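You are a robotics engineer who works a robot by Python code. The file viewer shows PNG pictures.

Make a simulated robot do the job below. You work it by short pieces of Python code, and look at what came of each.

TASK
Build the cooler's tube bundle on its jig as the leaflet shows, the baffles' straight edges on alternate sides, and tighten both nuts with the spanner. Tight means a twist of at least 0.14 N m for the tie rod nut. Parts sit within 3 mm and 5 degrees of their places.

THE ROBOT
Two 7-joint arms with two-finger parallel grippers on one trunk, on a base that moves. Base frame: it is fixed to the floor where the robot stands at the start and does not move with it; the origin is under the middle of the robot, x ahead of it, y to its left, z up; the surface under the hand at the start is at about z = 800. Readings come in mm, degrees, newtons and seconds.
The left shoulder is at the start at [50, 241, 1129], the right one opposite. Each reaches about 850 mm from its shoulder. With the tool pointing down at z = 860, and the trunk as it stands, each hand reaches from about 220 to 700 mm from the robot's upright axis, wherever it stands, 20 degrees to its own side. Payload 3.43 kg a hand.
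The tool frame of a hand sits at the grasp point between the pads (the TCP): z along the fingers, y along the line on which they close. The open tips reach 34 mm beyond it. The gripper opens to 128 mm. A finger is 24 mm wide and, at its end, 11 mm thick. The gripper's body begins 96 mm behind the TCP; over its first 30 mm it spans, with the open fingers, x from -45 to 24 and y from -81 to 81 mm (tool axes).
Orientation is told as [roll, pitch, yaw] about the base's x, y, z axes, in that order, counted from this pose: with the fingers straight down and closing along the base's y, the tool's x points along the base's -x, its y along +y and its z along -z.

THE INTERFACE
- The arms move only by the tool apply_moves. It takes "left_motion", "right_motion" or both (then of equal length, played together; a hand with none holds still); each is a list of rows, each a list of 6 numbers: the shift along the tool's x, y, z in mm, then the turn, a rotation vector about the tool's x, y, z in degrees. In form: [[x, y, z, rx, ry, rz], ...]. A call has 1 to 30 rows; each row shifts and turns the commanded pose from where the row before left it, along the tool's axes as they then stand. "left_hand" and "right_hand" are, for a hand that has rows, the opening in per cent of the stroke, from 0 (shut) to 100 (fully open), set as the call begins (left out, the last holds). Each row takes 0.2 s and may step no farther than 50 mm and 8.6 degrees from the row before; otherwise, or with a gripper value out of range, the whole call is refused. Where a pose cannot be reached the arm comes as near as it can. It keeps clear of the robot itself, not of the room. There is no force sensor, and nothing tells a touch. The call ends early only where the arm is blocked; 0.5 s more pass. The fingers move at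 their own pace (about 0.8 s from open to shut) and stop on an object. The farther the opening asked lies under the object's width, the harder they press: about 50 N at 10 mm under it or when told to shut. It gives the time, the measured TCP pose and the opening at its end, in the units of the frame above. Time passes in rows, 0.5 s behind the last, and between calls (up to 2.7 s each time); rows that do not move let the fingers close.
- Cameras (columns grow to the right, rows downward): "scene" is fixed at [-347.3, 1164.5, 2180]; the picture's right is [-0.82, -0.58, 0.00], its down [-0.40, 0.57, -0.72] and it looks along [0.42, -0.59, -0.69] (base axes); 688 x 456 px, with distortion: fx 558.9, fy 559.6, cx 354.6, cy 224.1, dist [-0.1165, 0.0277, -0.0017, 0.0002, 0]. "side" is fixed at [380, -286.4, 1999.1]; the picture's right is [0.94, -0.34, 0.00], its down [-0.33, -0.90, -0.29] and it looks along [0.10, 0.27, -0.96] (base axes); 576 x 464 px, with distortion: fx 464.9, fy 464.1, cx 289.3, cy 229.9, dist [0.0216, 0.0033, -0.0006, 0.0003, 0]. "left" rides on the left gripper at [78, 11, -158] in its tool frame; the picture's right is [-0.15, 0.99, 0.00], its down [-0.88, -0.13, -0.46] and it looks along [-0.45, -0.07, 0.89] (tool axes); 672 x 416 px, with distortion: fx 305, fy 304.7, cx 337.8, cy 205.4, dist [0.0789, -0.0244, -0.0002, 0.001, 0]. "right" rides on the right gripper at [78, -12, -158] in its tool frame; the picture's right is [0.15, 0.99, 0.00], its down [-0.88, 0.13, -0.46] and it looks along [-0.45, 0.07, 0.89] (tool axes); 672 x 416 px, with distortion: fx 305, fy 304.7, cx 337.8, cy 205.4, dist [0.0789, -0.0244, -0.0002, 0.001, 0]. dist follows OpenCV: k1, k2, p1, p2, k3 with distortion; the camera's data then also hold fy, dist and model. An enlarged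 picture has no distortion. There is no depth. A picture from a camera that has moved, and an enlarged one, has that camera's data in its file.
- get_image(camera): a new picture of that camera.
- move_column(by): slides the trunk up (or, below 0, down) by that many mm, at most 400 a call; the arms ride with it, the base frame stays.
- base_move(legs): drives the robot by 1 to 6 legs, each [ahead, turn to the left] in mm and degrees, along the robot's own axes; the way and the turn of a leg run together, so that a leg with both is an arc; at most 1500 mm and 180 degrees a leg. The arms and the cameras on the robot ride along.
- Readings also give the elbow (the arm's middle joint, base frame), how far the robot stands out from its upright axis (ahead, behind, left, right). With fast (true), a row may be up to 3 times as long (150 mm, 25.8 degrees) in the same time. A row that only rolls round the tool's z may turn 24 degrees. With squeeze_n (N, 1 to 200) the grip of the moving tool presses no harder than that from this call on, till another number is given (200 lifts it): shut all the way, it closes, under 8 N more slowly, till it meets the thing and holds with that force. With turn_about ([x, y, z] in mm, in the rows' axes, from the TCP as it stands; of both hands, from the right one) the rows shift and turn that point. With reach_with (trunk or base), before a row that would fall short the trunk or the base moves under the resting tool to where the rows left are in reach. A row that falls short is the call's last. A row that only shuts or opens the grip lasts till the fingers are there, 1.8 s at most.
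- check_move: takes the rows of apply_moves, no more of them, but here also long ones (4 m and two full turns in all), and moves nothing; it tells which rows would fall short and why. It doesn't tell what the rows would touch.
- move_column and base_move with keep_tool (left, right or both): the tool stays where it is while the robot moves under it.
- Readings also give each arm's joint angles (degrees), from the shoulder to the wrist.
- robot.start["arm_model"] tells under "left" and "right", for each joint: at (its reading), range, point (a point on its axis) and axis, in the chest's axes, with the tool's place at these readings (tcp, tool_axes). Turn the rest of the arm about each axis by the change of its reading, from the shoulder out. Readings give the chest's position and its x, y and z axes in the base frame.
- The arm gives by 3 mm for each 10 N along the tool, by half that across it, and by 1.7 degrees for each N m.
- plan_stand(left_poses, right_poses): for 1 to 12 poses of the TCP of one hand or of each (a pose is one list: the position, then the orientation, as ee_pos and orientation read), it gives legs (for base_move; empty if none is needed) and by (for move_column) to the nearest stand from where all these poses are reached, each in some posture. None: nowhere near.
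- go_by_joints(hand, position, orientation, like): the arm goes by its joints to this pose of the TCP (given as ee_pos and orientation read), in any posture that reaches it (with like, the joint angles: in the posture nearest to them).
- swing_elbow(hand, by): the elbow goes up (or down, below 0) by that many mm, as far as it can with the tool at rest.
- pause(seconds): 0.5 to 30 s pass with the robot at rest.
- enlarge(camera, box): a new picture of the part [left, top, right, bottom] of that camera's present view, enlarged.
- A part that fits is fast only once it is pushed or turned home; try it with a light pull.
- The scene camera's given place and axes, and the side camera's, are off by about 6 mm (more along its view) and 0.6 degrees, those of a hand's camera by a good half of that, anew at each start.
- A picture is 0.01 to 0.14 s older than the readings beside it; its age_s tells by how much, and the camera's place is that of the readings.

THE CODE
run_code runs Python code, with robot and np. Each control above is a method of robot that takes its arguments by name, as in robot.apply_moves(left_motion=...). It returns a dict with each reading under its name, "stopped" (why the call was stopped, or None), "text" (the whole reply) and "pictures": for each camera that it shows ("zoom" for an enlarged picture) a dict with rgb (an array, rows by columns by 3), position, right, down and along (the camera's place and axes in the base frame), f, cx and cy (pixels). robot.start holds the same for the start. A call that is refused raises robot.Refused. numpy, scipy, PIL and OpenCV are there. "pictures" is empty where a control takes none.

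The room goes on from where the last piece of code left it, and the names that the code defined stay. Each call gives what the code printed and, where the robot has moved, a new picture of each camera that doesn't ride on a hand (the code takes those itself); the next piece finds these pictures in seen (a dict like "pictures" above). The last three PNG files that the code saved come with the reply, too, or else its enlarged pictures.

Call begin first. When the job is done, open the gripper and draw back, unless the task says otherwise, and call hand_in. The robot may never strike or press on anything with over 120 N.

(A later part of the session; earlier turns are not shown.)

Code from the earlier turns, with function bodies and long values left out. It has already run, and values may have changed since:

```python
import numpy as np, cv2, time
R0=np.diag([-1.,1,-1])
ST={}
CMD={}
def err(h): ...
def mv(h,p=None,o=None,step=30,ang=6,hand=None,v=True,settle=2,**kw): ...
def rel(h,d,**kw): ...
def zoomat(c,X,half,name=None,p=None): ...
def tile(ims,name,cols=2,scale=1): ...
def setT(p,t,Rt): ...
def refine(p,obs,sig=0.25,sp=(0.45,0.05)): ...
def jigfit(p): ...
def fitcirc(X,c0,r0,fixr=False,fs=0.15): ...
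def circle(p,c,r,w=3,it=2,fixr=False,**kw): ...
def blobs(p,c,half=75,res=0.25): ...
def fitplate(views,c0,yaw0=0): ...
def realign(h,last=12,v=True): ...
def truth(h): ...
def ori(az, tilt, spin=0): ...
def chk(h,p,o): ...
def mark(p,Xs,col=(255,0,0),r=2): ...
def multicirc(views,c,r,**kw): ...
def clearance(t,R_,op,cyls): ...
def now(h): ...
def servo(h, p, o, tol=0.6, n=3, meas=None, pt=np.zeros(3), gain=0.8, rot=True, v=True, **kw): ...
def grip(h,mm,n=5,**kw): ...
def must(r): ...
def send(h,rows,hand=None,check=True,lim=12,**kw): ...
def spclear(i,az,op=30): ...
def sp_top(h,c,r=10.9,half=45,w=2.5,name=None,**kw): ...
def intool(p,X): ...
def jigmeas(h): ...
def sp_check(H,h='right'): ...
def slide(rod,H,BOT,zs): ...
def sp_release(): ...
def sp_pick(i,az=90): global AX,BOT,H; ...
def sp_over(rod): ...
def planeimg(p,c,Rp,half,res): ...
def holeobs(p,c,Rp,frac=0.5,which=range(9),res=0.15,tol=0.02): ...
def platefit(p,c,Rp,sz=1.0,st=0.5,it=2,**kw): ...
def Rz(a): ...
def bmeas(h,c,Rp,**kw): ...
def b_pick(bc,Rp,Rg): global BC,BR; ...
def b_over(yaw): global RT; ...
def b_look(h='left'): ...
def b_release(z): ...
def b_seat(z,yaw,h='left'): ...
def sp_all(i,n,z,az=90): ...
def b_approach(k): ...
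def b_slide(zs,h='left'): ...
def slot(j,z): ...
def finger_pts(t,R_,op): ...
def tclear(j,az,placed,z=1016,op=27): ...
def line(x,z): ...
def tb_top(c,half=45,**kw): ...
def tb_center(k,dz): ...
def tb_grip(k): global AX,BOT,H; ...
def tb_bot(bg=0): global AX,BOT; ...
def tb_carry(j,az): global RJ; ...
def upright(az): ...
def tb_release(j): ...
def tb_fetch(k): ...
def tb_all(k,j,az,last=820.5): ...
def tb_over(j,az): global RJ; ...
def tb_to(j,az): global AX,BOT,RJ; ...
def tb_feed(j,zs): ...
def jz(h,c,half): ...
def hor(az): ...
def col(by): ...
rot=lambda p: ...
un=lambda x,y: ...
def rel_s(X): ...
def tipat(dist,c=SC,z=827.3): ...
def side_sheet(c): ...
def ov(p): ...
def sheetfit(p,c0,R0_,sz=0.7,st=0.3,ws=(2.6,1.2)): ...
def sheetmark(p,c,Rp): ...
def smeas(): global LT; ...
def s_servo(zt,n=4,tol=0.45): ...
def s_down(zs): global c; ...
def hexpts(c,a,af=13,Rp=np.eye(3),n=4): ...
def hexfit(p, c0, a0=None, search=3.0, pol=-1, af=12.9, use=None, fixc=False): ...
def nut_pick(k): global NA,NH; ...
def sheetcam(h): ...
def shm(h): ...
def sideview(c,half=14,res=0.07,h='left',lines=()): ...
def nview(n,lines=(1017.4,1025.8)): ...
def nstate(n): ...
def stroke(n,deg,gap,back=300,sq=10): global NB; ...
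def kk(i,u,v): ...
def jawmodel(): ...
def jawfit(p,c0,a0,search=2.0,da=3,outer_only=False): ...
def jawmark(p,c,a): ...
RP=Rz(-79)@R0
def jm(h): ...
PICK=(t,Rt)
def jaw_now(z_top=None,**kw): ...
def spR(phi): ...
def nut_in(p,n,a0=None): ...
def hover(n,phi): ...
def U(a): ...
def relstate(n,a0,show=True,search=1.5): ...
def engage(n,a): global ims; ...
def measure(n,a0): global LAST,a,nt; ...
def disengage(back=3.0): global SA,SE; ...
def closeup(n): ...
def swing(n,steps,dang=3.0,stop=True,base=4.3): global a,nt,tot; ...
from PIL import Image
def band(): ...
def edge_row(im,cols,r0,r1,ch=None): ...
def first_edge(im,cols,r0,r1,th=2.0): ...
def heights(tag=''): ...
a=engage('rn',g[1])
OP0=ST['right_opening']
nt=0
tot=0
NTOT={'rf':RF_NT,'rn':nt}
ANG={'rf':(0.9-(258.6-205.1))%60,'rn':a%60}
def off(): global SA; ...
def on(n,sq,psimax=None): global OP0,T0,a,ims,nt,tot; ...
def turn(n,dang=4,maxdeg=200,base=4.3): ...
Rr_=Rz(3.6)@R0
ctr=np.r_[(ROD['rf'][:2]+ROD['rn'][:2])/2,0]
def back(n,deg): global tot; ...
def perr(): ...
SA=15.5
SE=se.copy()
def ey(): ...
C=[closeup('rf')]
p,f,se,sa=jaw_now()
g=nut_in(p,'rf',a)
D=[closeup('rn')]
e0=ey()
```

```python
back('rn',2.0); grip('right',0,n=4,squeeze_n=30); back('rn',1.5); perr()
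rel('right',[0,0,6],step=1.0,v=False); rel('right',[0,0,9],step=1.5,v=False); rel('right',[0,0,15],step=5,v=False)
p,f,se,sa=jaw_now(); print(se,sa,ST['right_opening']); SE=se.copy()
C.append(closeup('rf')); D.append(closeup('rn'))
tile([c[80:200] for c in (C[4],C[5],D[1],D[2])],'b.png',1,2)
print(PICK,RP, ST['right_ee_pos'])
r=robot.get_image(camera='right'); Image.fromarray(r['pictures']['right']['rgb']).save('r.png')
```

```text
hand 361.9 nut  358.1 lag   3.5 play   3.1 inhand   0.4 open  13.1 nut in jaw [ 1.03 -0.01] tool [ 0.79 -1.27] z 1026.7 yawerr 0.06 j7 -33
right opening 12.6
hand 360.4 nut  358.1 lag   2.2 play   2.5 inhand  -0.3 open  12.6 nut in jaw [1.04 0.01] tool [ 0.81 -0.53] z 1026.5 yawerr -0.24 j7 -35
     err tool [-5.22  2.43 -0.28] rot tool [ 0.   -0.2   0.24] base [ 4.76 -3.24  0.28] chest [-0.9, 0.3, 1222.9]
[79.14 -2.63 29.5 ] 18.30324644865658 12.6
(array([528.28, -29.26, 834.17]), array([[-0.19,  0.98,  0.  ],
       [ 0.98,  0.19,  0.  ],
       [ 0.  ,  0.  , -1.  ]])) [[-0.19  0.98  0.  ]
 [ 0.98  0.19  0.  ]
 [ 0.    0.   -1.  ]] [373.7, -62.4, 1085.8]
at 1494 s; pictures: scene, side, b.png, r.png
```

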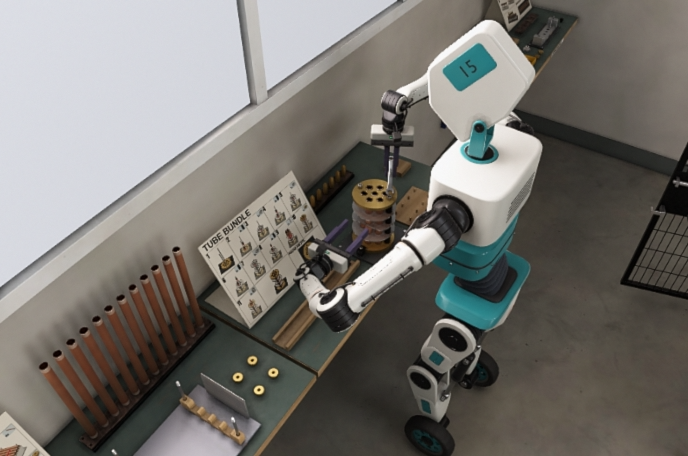

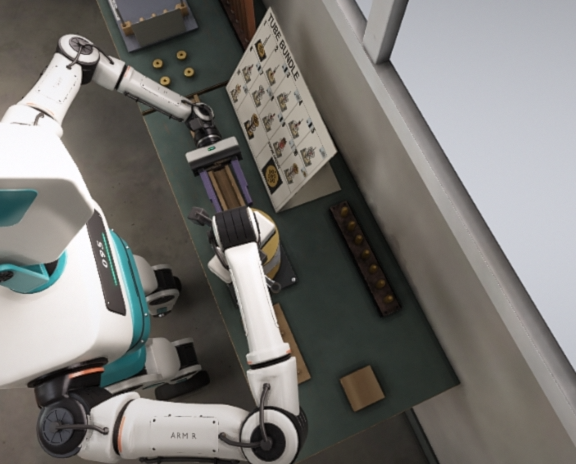

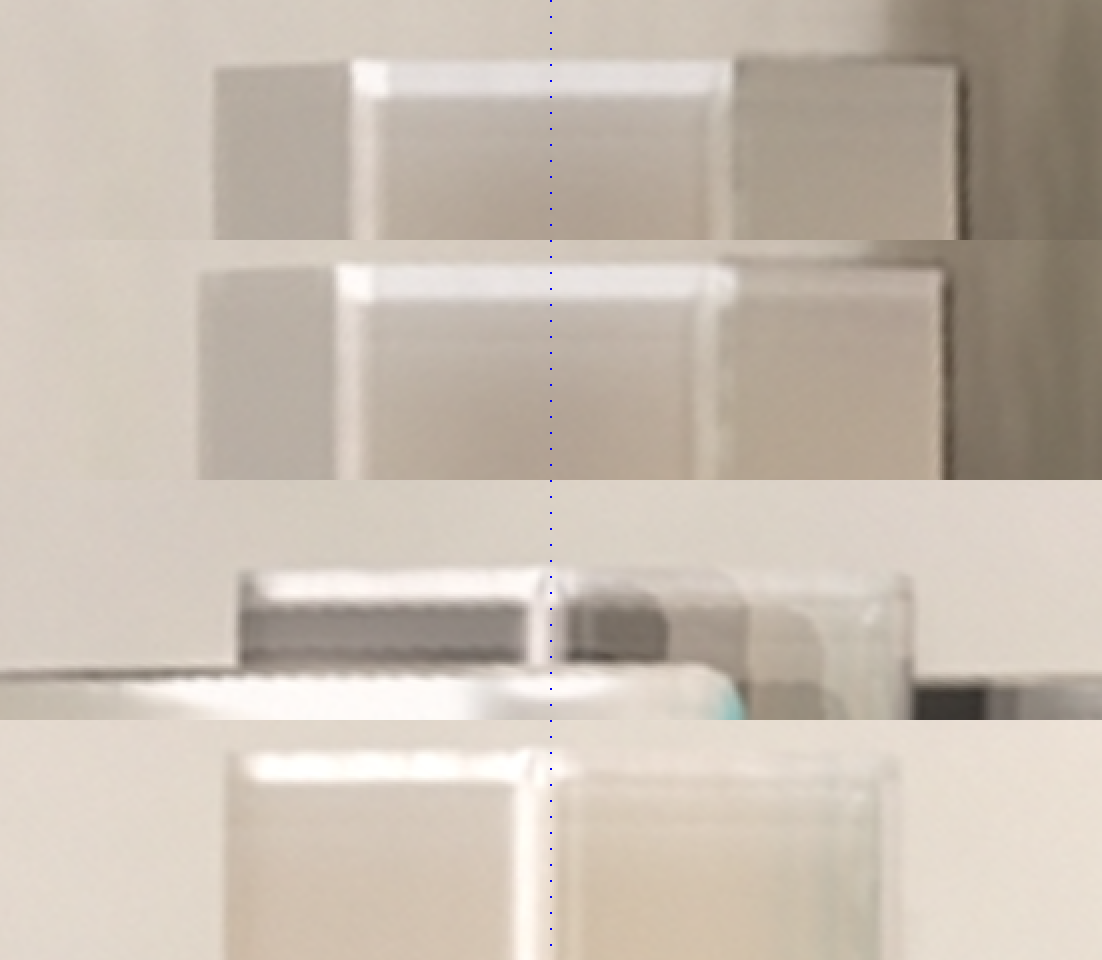

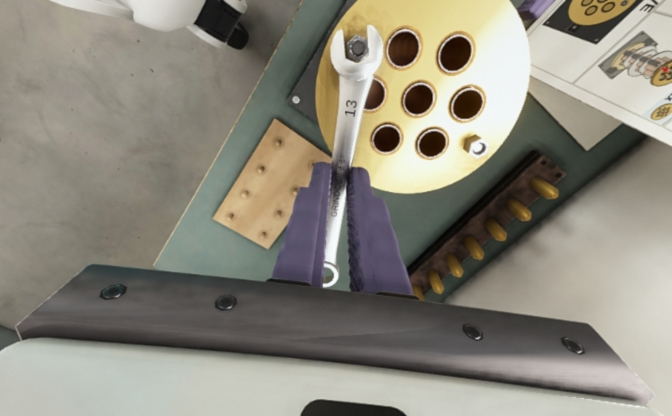

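```python
mv('right',ctr+[3,0,1088],Rr_,step=15)
t,Rt=now('right'); print(t,ST['right_opening'])
p=zoomat('left',t+[0,0,-32],95); Image.fromarray(p['rgb']).save('a.png')
tile([sideview(t+Rt@np.array([x,0,32.]),half=18,res=0.08) for x in (-75,0,78)],'b.png',3,1)
```

```text
right cmd [ 389.9     9.35 1088.  ] [-0.   0.   3.6] err [3.   0.15 0.1 ] [ 0.01 -0.2   0.1 ] open 12.6 q [ 98  12 -81  97 -81 100 -97]
[ 392.62    8.41 1088.06] 12.6
at 1497 s; pictures: scene, side, a.png, b.png
```

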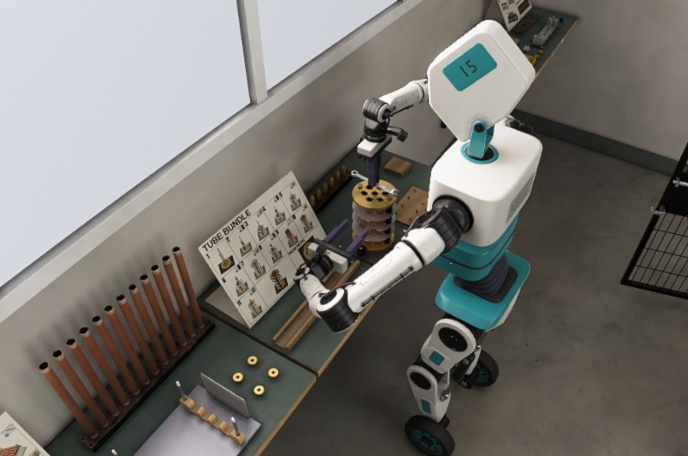

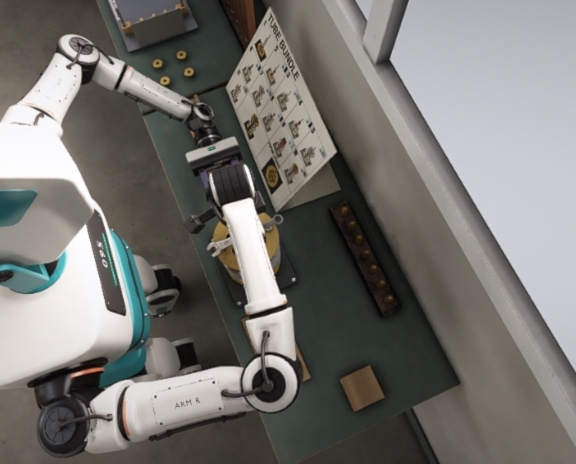

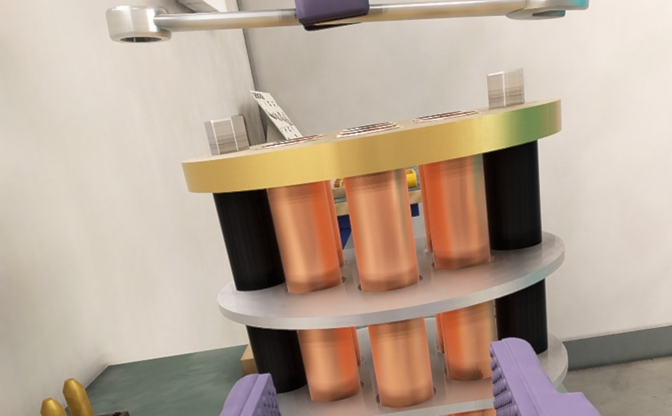

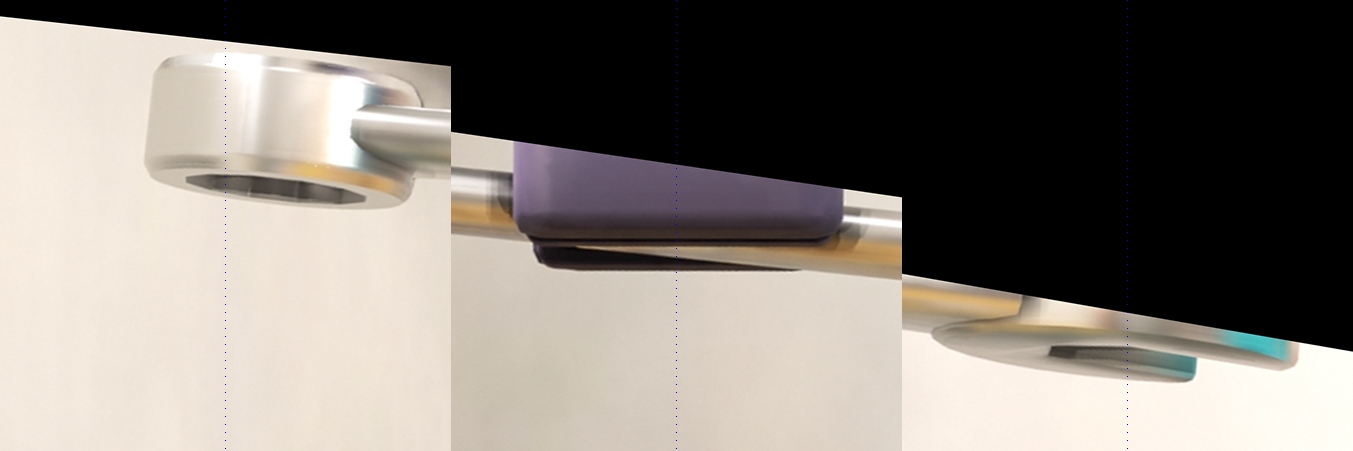

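```python
servo('right',ctr+[3,0,1071.0],Rr_)
grip('right',0,n=4,squeeze_n=5.0)
for i in range(12):
    z=now('right')[0][2]
    if z<1062.5: break
    rel('right',[0,0,-min(1.5,z-1062.2)],step=0.75,v=False)
grip('right',0,n=5,squeeze_n=30)
t,Rt=now('right'); print(t)
rel('right',[0,0,8],step=2,v=False)
t,Rt=now('right'); print(t,ST['right_opening'])
p=zoomat('left',t+[0,0,-36],95); Image.fromarray(p['rgb']).save('a.png')
tile([sideview(t+Rt@np.array([x,0,32.]),half=18,res=0.08) for x in (-75,0,78)],'b.png',3,1)
```

```text
right servo 3 err [-0.74  0.69  0.55] [0.07 0.21 0.  ] q [ 97  12 -82  98 -82  98 -97]
right opening 13.4
right opening 12.7
[ 389.96    8.93 1062.22]
[ 390.61    8.17 1068.42] 12.7
at 1510 s; pictures: scene, side, a.png, b.png
```

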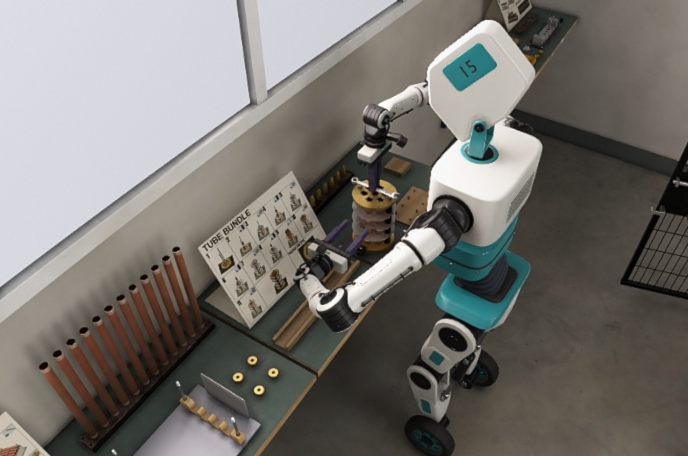

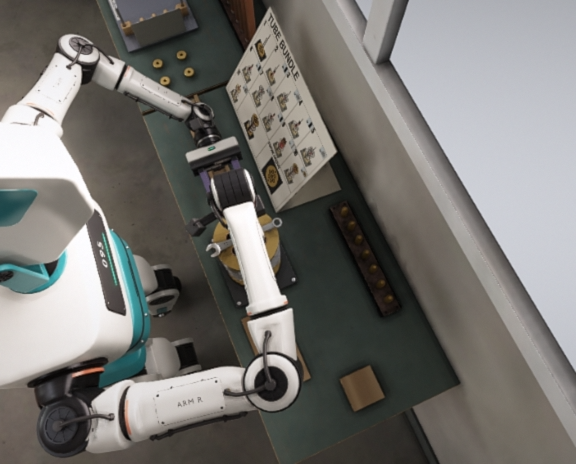

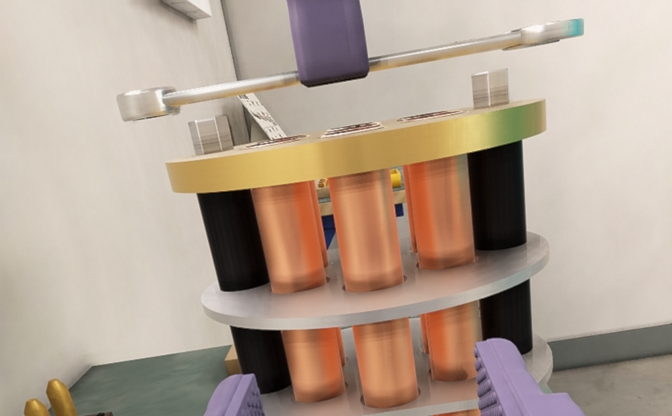

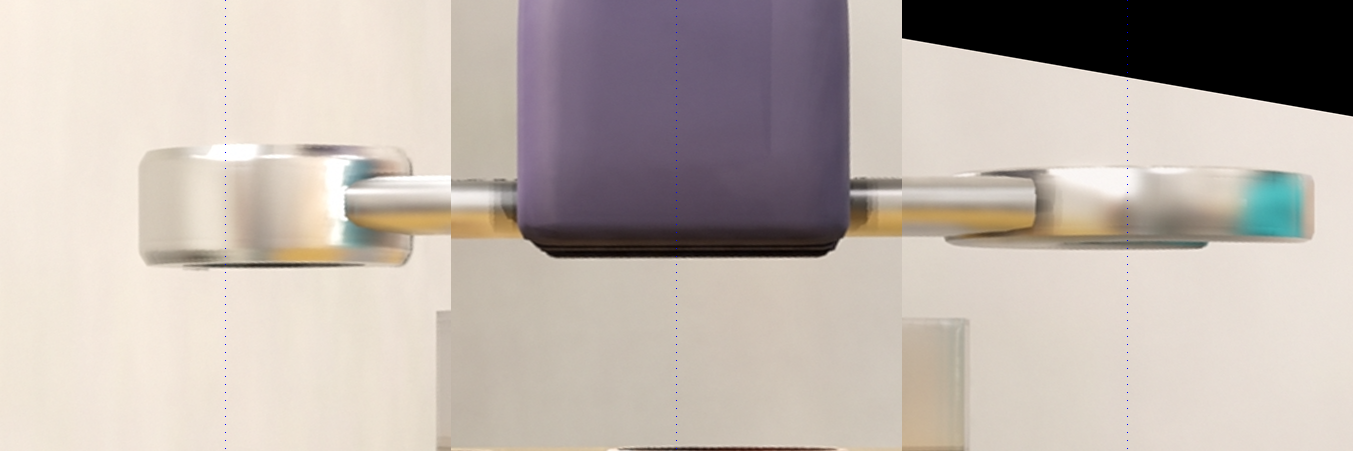

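```python
rel('right',[0,0,22],step=8,v=False)
mv('right',[480,-40,1092],Rz(-45)@R0,step=20)
mv('right',[560,-55,1085],RP,step=20)
mv('right',[562,-54,960],RP,step=20)
mv('right',[562,-54,865],RP,step=15)
r=robot.get_image(camera='right'); Image.fromarray(r['pictures']['right']['rgb']).save('r.png')
print(now('right')[0],ST['right_opening'])
```

```text
right cmd [ 480.  -40. 1092.] [  0.   0. -45.] err [ 3.1 -2.1 -1. ] [-0.28  0.   -0.  ] open 12.7 q [ 99  16 -84  81 -82 100 -68]
right cmd [ 560.  -55. 1085.] [  0.   0. -79.] err [ 2.9 -3.   0.3] [ 0.1  -0.49  0.  ] open 12.7 q [ 99   9 -86  58 -85  99 -52]
right cmd [562. -54. 960.] [  0.   0. -79.] err [ 4.6 -0.5  2. ] [ 0.06 -0.29  0.2 ] open 12.7 q [ 88  10 -91  60 -91  87 -51]
right cmd [562. -54. 865.] [  0.   0. -79.] err [ 3.2 -0.7  0.2] [ 0.04 -0.2   0.2 ] open 12.7 q [ 79   8 -95  55 -95  78 -53]
[566.01 -54.01 864.89] 12.7
at 1519 s; pictures: scene, side, r.png
```

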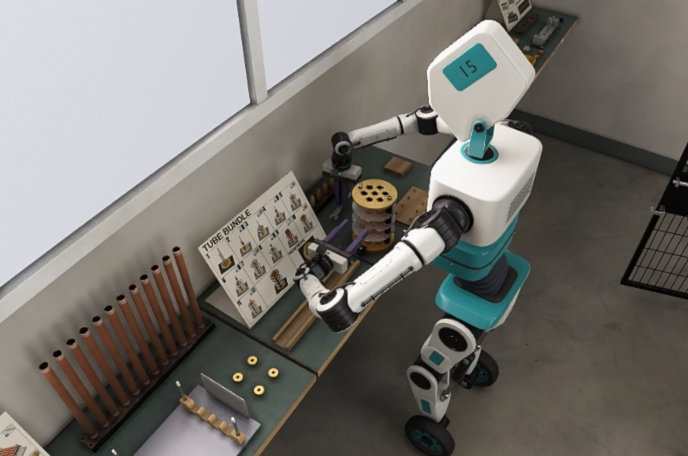

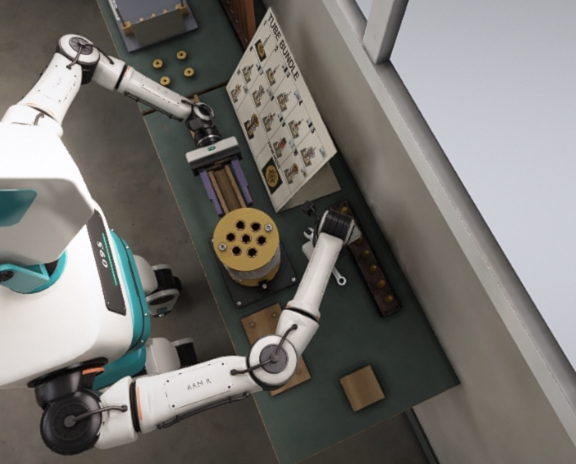

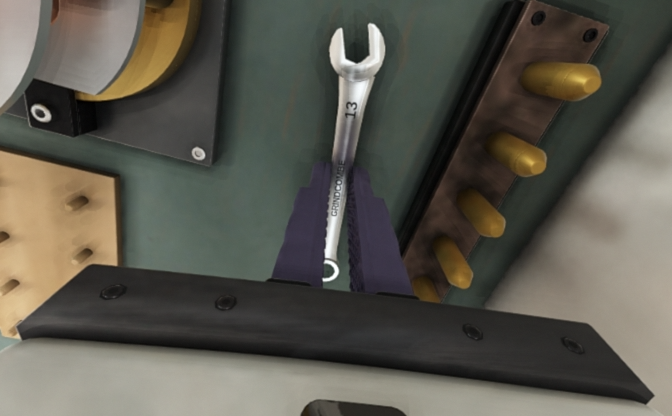

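```python
mv('right',[535,-32,846],RP,step=6)
servo('right',[536,-31,839],RP,n=2)
grip('right',0,n=4,squeeze_n=6.0)
for i in range(8):
    z=now('right')[0][2]
    if z<835.0: break
    rel('right',[0,0,-min(1.5,z-834.6)],step=0.75,v=False)
print(now('right')[0],err('right'))
r=robot.get_image(camera='right'); Image.fromarray(r['pictures']['right']['rgb']).save('r.png')
grip('right',26,n=5,squeeze_n=200)
r=robot.get_image(camera='right'); Image.fromarray(r['pictures']['right']['rgb']).save('r2.png')
```

```text
right cmd [535. -32. 846.] [  0.   0. -79.] err [ 3.1 -2.  -0.2] [ 0.04 -0.2   0.2 ] open 12.7 q [ 78   7 -98  60 -96  76 -46]
right servo 2 err [-0.45  0.47 -0.87] [-0.29  0.14  0.18] q [ 77   6 -98  59 -97  76 -46]
right opening 13.2
[533.74 -30.78 834.46] (array([ 1.57, -2.04, -0.69]), array([-0.3 , -0.13, -0.13]))
right opening 26.2
at 1526 s; pictures: scene, side, r.png, r2.png
```

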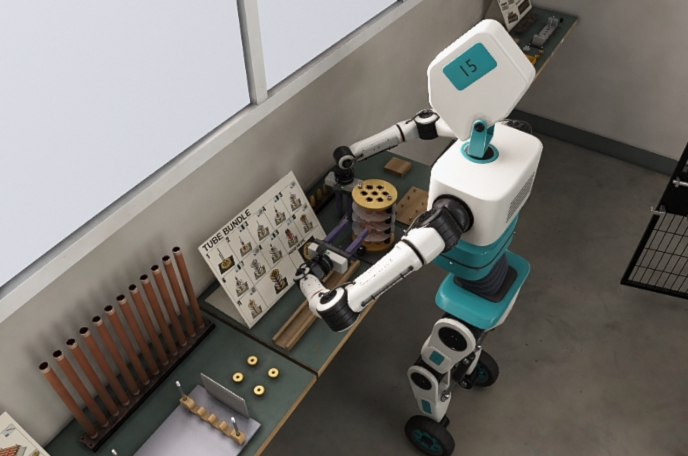

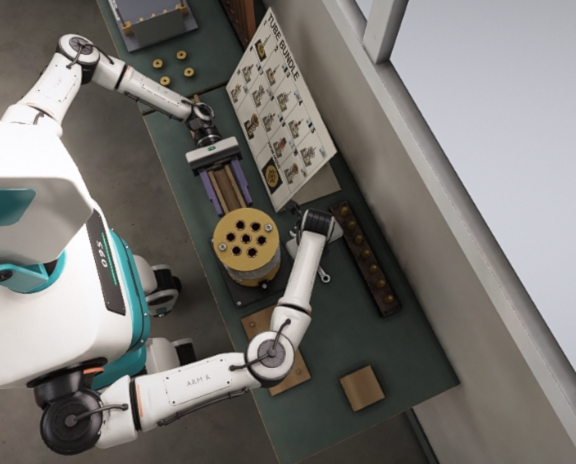

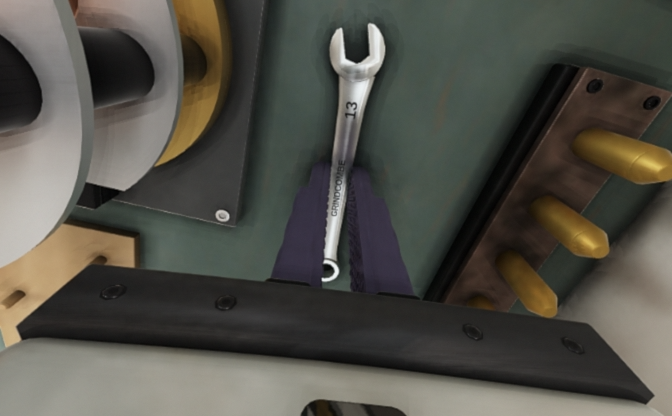

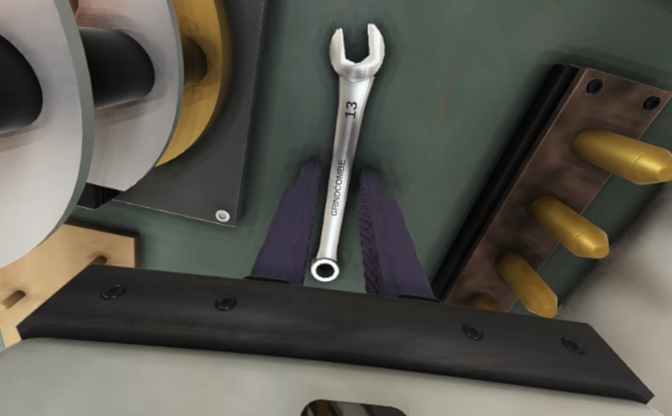

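```python
rel('right',[0,0,16],step=4,v=False)
mv('right',[560,-54,868],RP,step=10)
mv('right',[560,-56,1100],RP,step=25)
mv('right',[470,-90,1120],RP,step=25)
r=robot.get_image(camera='right'); Image.fromarray(r['pictures']['right']['rgb']).save('r.png')
c=CMD['left']; print(c[0],ST['left_ee_pos'])
rel('left',[0,50,0],step=10)
r=robot.get_image(camera='left'); Image.fromarray(r['pictures']['left']['rgb']).save('l.png')
p=zoomat('side',[400,0,950],170); Image.fromarray(p['rgb']).save('s.png')
```

```text
right cmd [560. -54. 868.] [  0.   0. -79.] err [ 2.7 -1.7  1.4] [ 0.04 -0.2   0.1 ] open 26.2 q [ 80   8 -96  56 -94  78 -52]
right cmd [ 560.  -56. 1100.] [  0.   0. -79.] err [ 2.8 -1.8  1.8] [ 0.02 -0.1   0.2 ] open 26.2 q [101   9 -87  57 -84 100 -52]
right cmd [ 470.  -90. 1120.] [  0.   0. -79.] err [ 4.3 -1.4  1.1] [ 0.06 -0.29  0.2 ] open 26.2 q [103  24 -83  87 -79 102 -36]
[385. 140. 946.] [385.4, 141.2, 947.3]
left cmd [385. 190. 946.] [-92.  90.   0.] err [-0.   0.3 -1.1] [-0.38 -0.11 -0.1 ] open 64.4 q [  42   66  -80   88   -3   67 -128]
at 1535 s; pictures: scene, side, r.png, l.png, s.png
```

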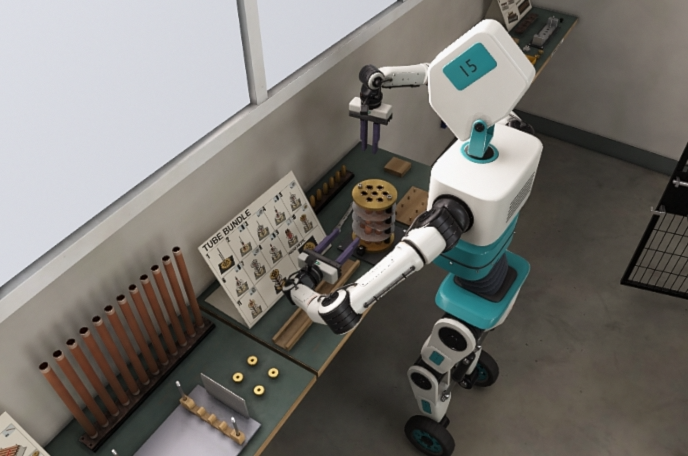

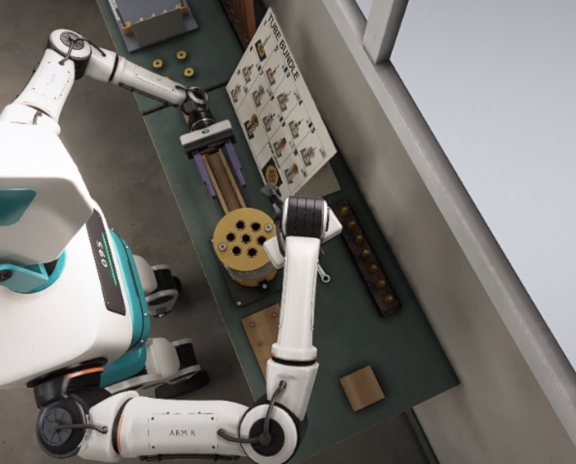

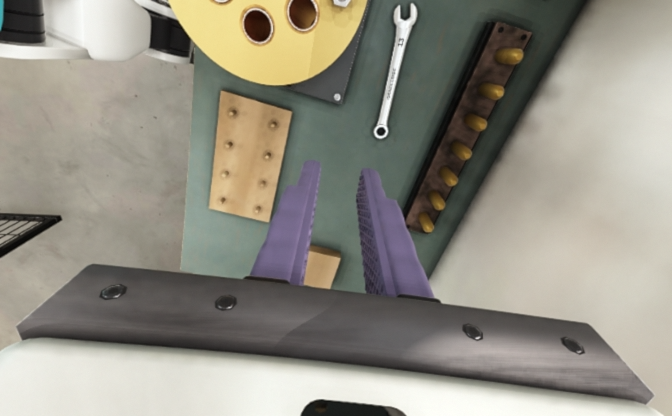

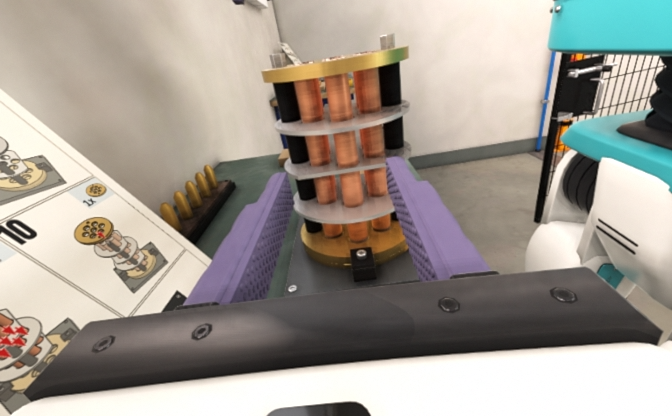

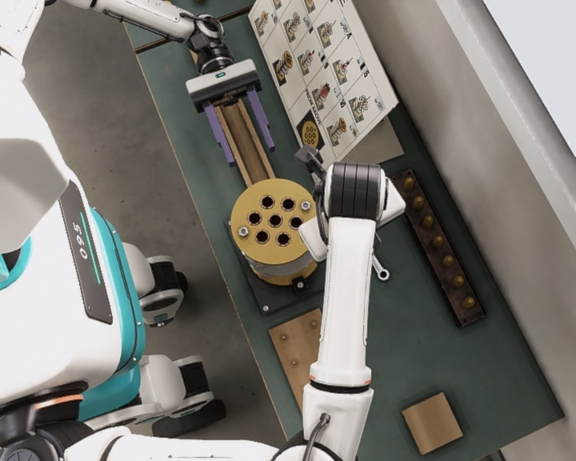

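```python
p=zoomat('left',[387,9,930],125); Image.fromarray(p['rgb']).save('l.png')
A,B=closeup('rf'),closeup('rn'); tile([A,B],'b.png',2,0.8)
mv('right',[400,-220,1130],RP,step=25)
rel('left',[-20,20,150],step=20)
grip('right',100,n=5); grip('left',100,n=5)
r=robot.enlarge(camera='scene',box=[185,165,345,335]); Image.fromarray(r['pictures']['zoom']['rgb']).save('s.png')
print(ST['left_ee_pos'],ST['right_ee_pos'])
```

```text
right cmd [ 400. -220. 1130.] [  0.   0. -79.] err [ 4.  -1.4 -0.1] [-0.06 -0.22  0.1 ] open 26.2 q [107  51 -84 110 -73 104 -39]
left cmd [ 365.  210. 1096.] [-92.  90.   0.] err [1.2 0.4 2.1] [-0.28 -0.1  -0.1 ] open 64.4 q [  49   84  -70  108   -1   64 -111]
right opening 100.1
left opening 99.5
[367.3, 209.8, 1098.0] [403.9, -221.6, 1129.8]
at 1542 s; pictures: scene, side, l.png, b.png, s.png
```

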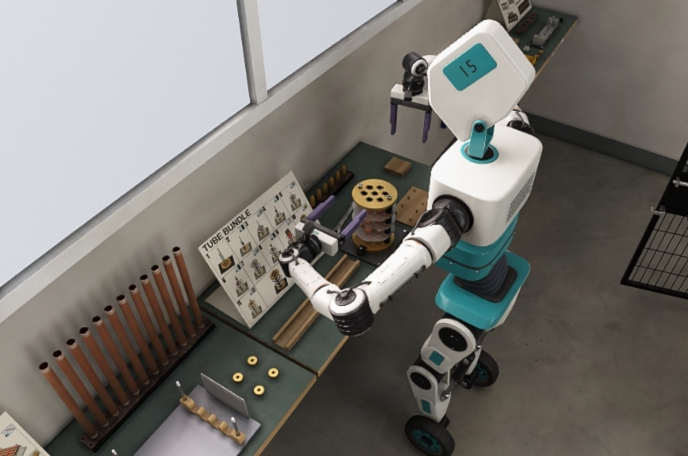

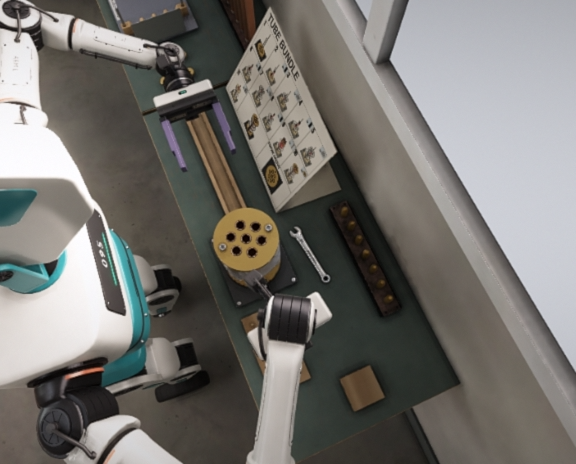

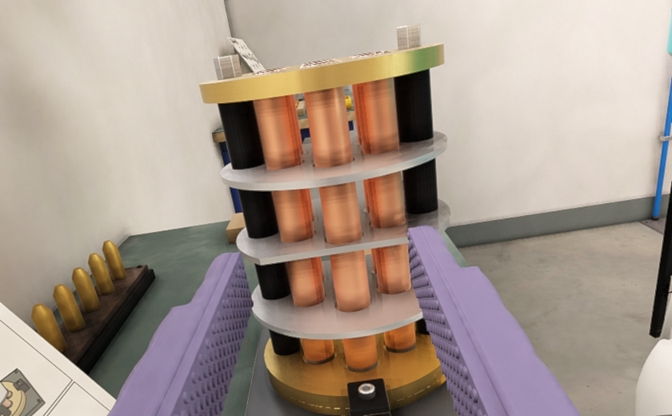

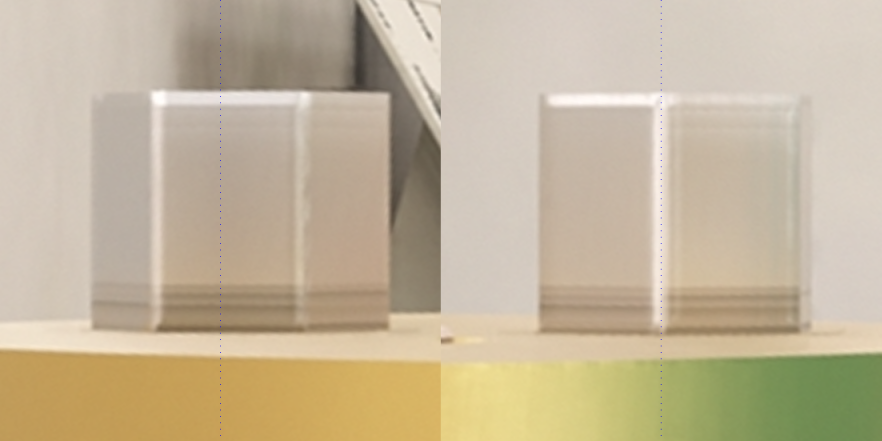

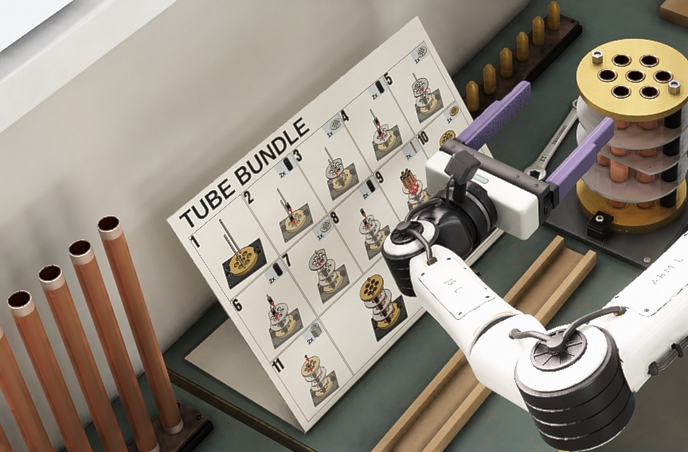

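```python
s0=robot.start['pictures']
n1=robot.get_image(camera='side')['pictures']['side']['rgb']; n2=robot.get_image(camera='scene')['pictures']['scene']['rgb']
tile([s0['side']['rgb'],n1],'a.png',2,1.2); tile([s0['scene']['rgb'],n2],'b.png',2,1.1)
p=zoomat('side',[387,9,1017],85); Image.fromarray(p['rgb']).save('s.png')
```

```text
at 1542 s; pictures: a.png, b.png, s.png
```

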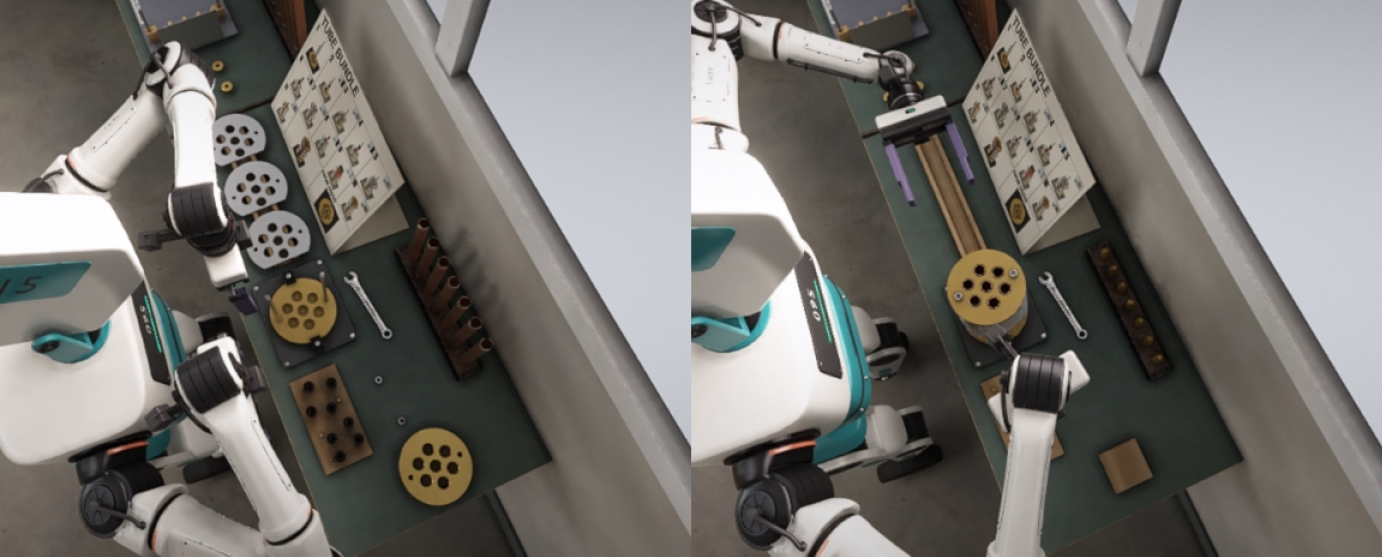

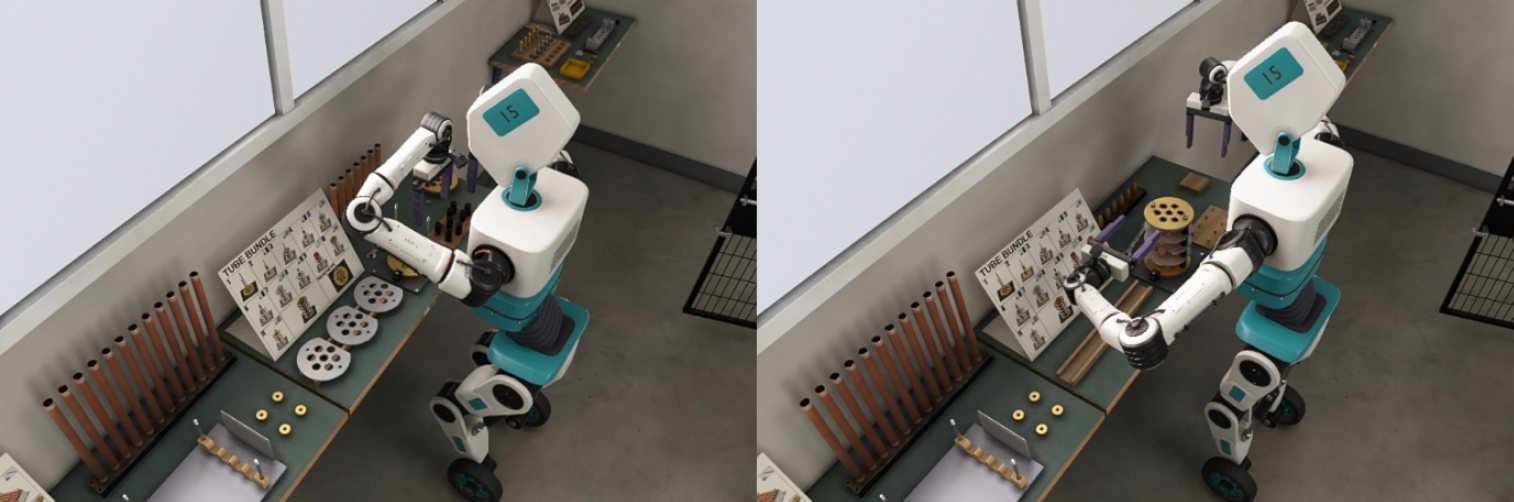

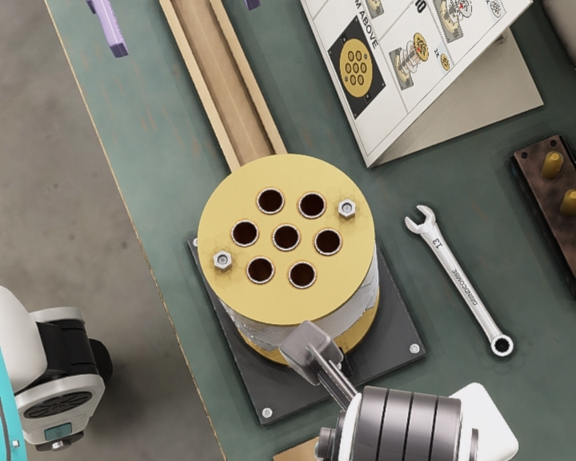

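Request:
hand_in()

```text
Handed in.
```

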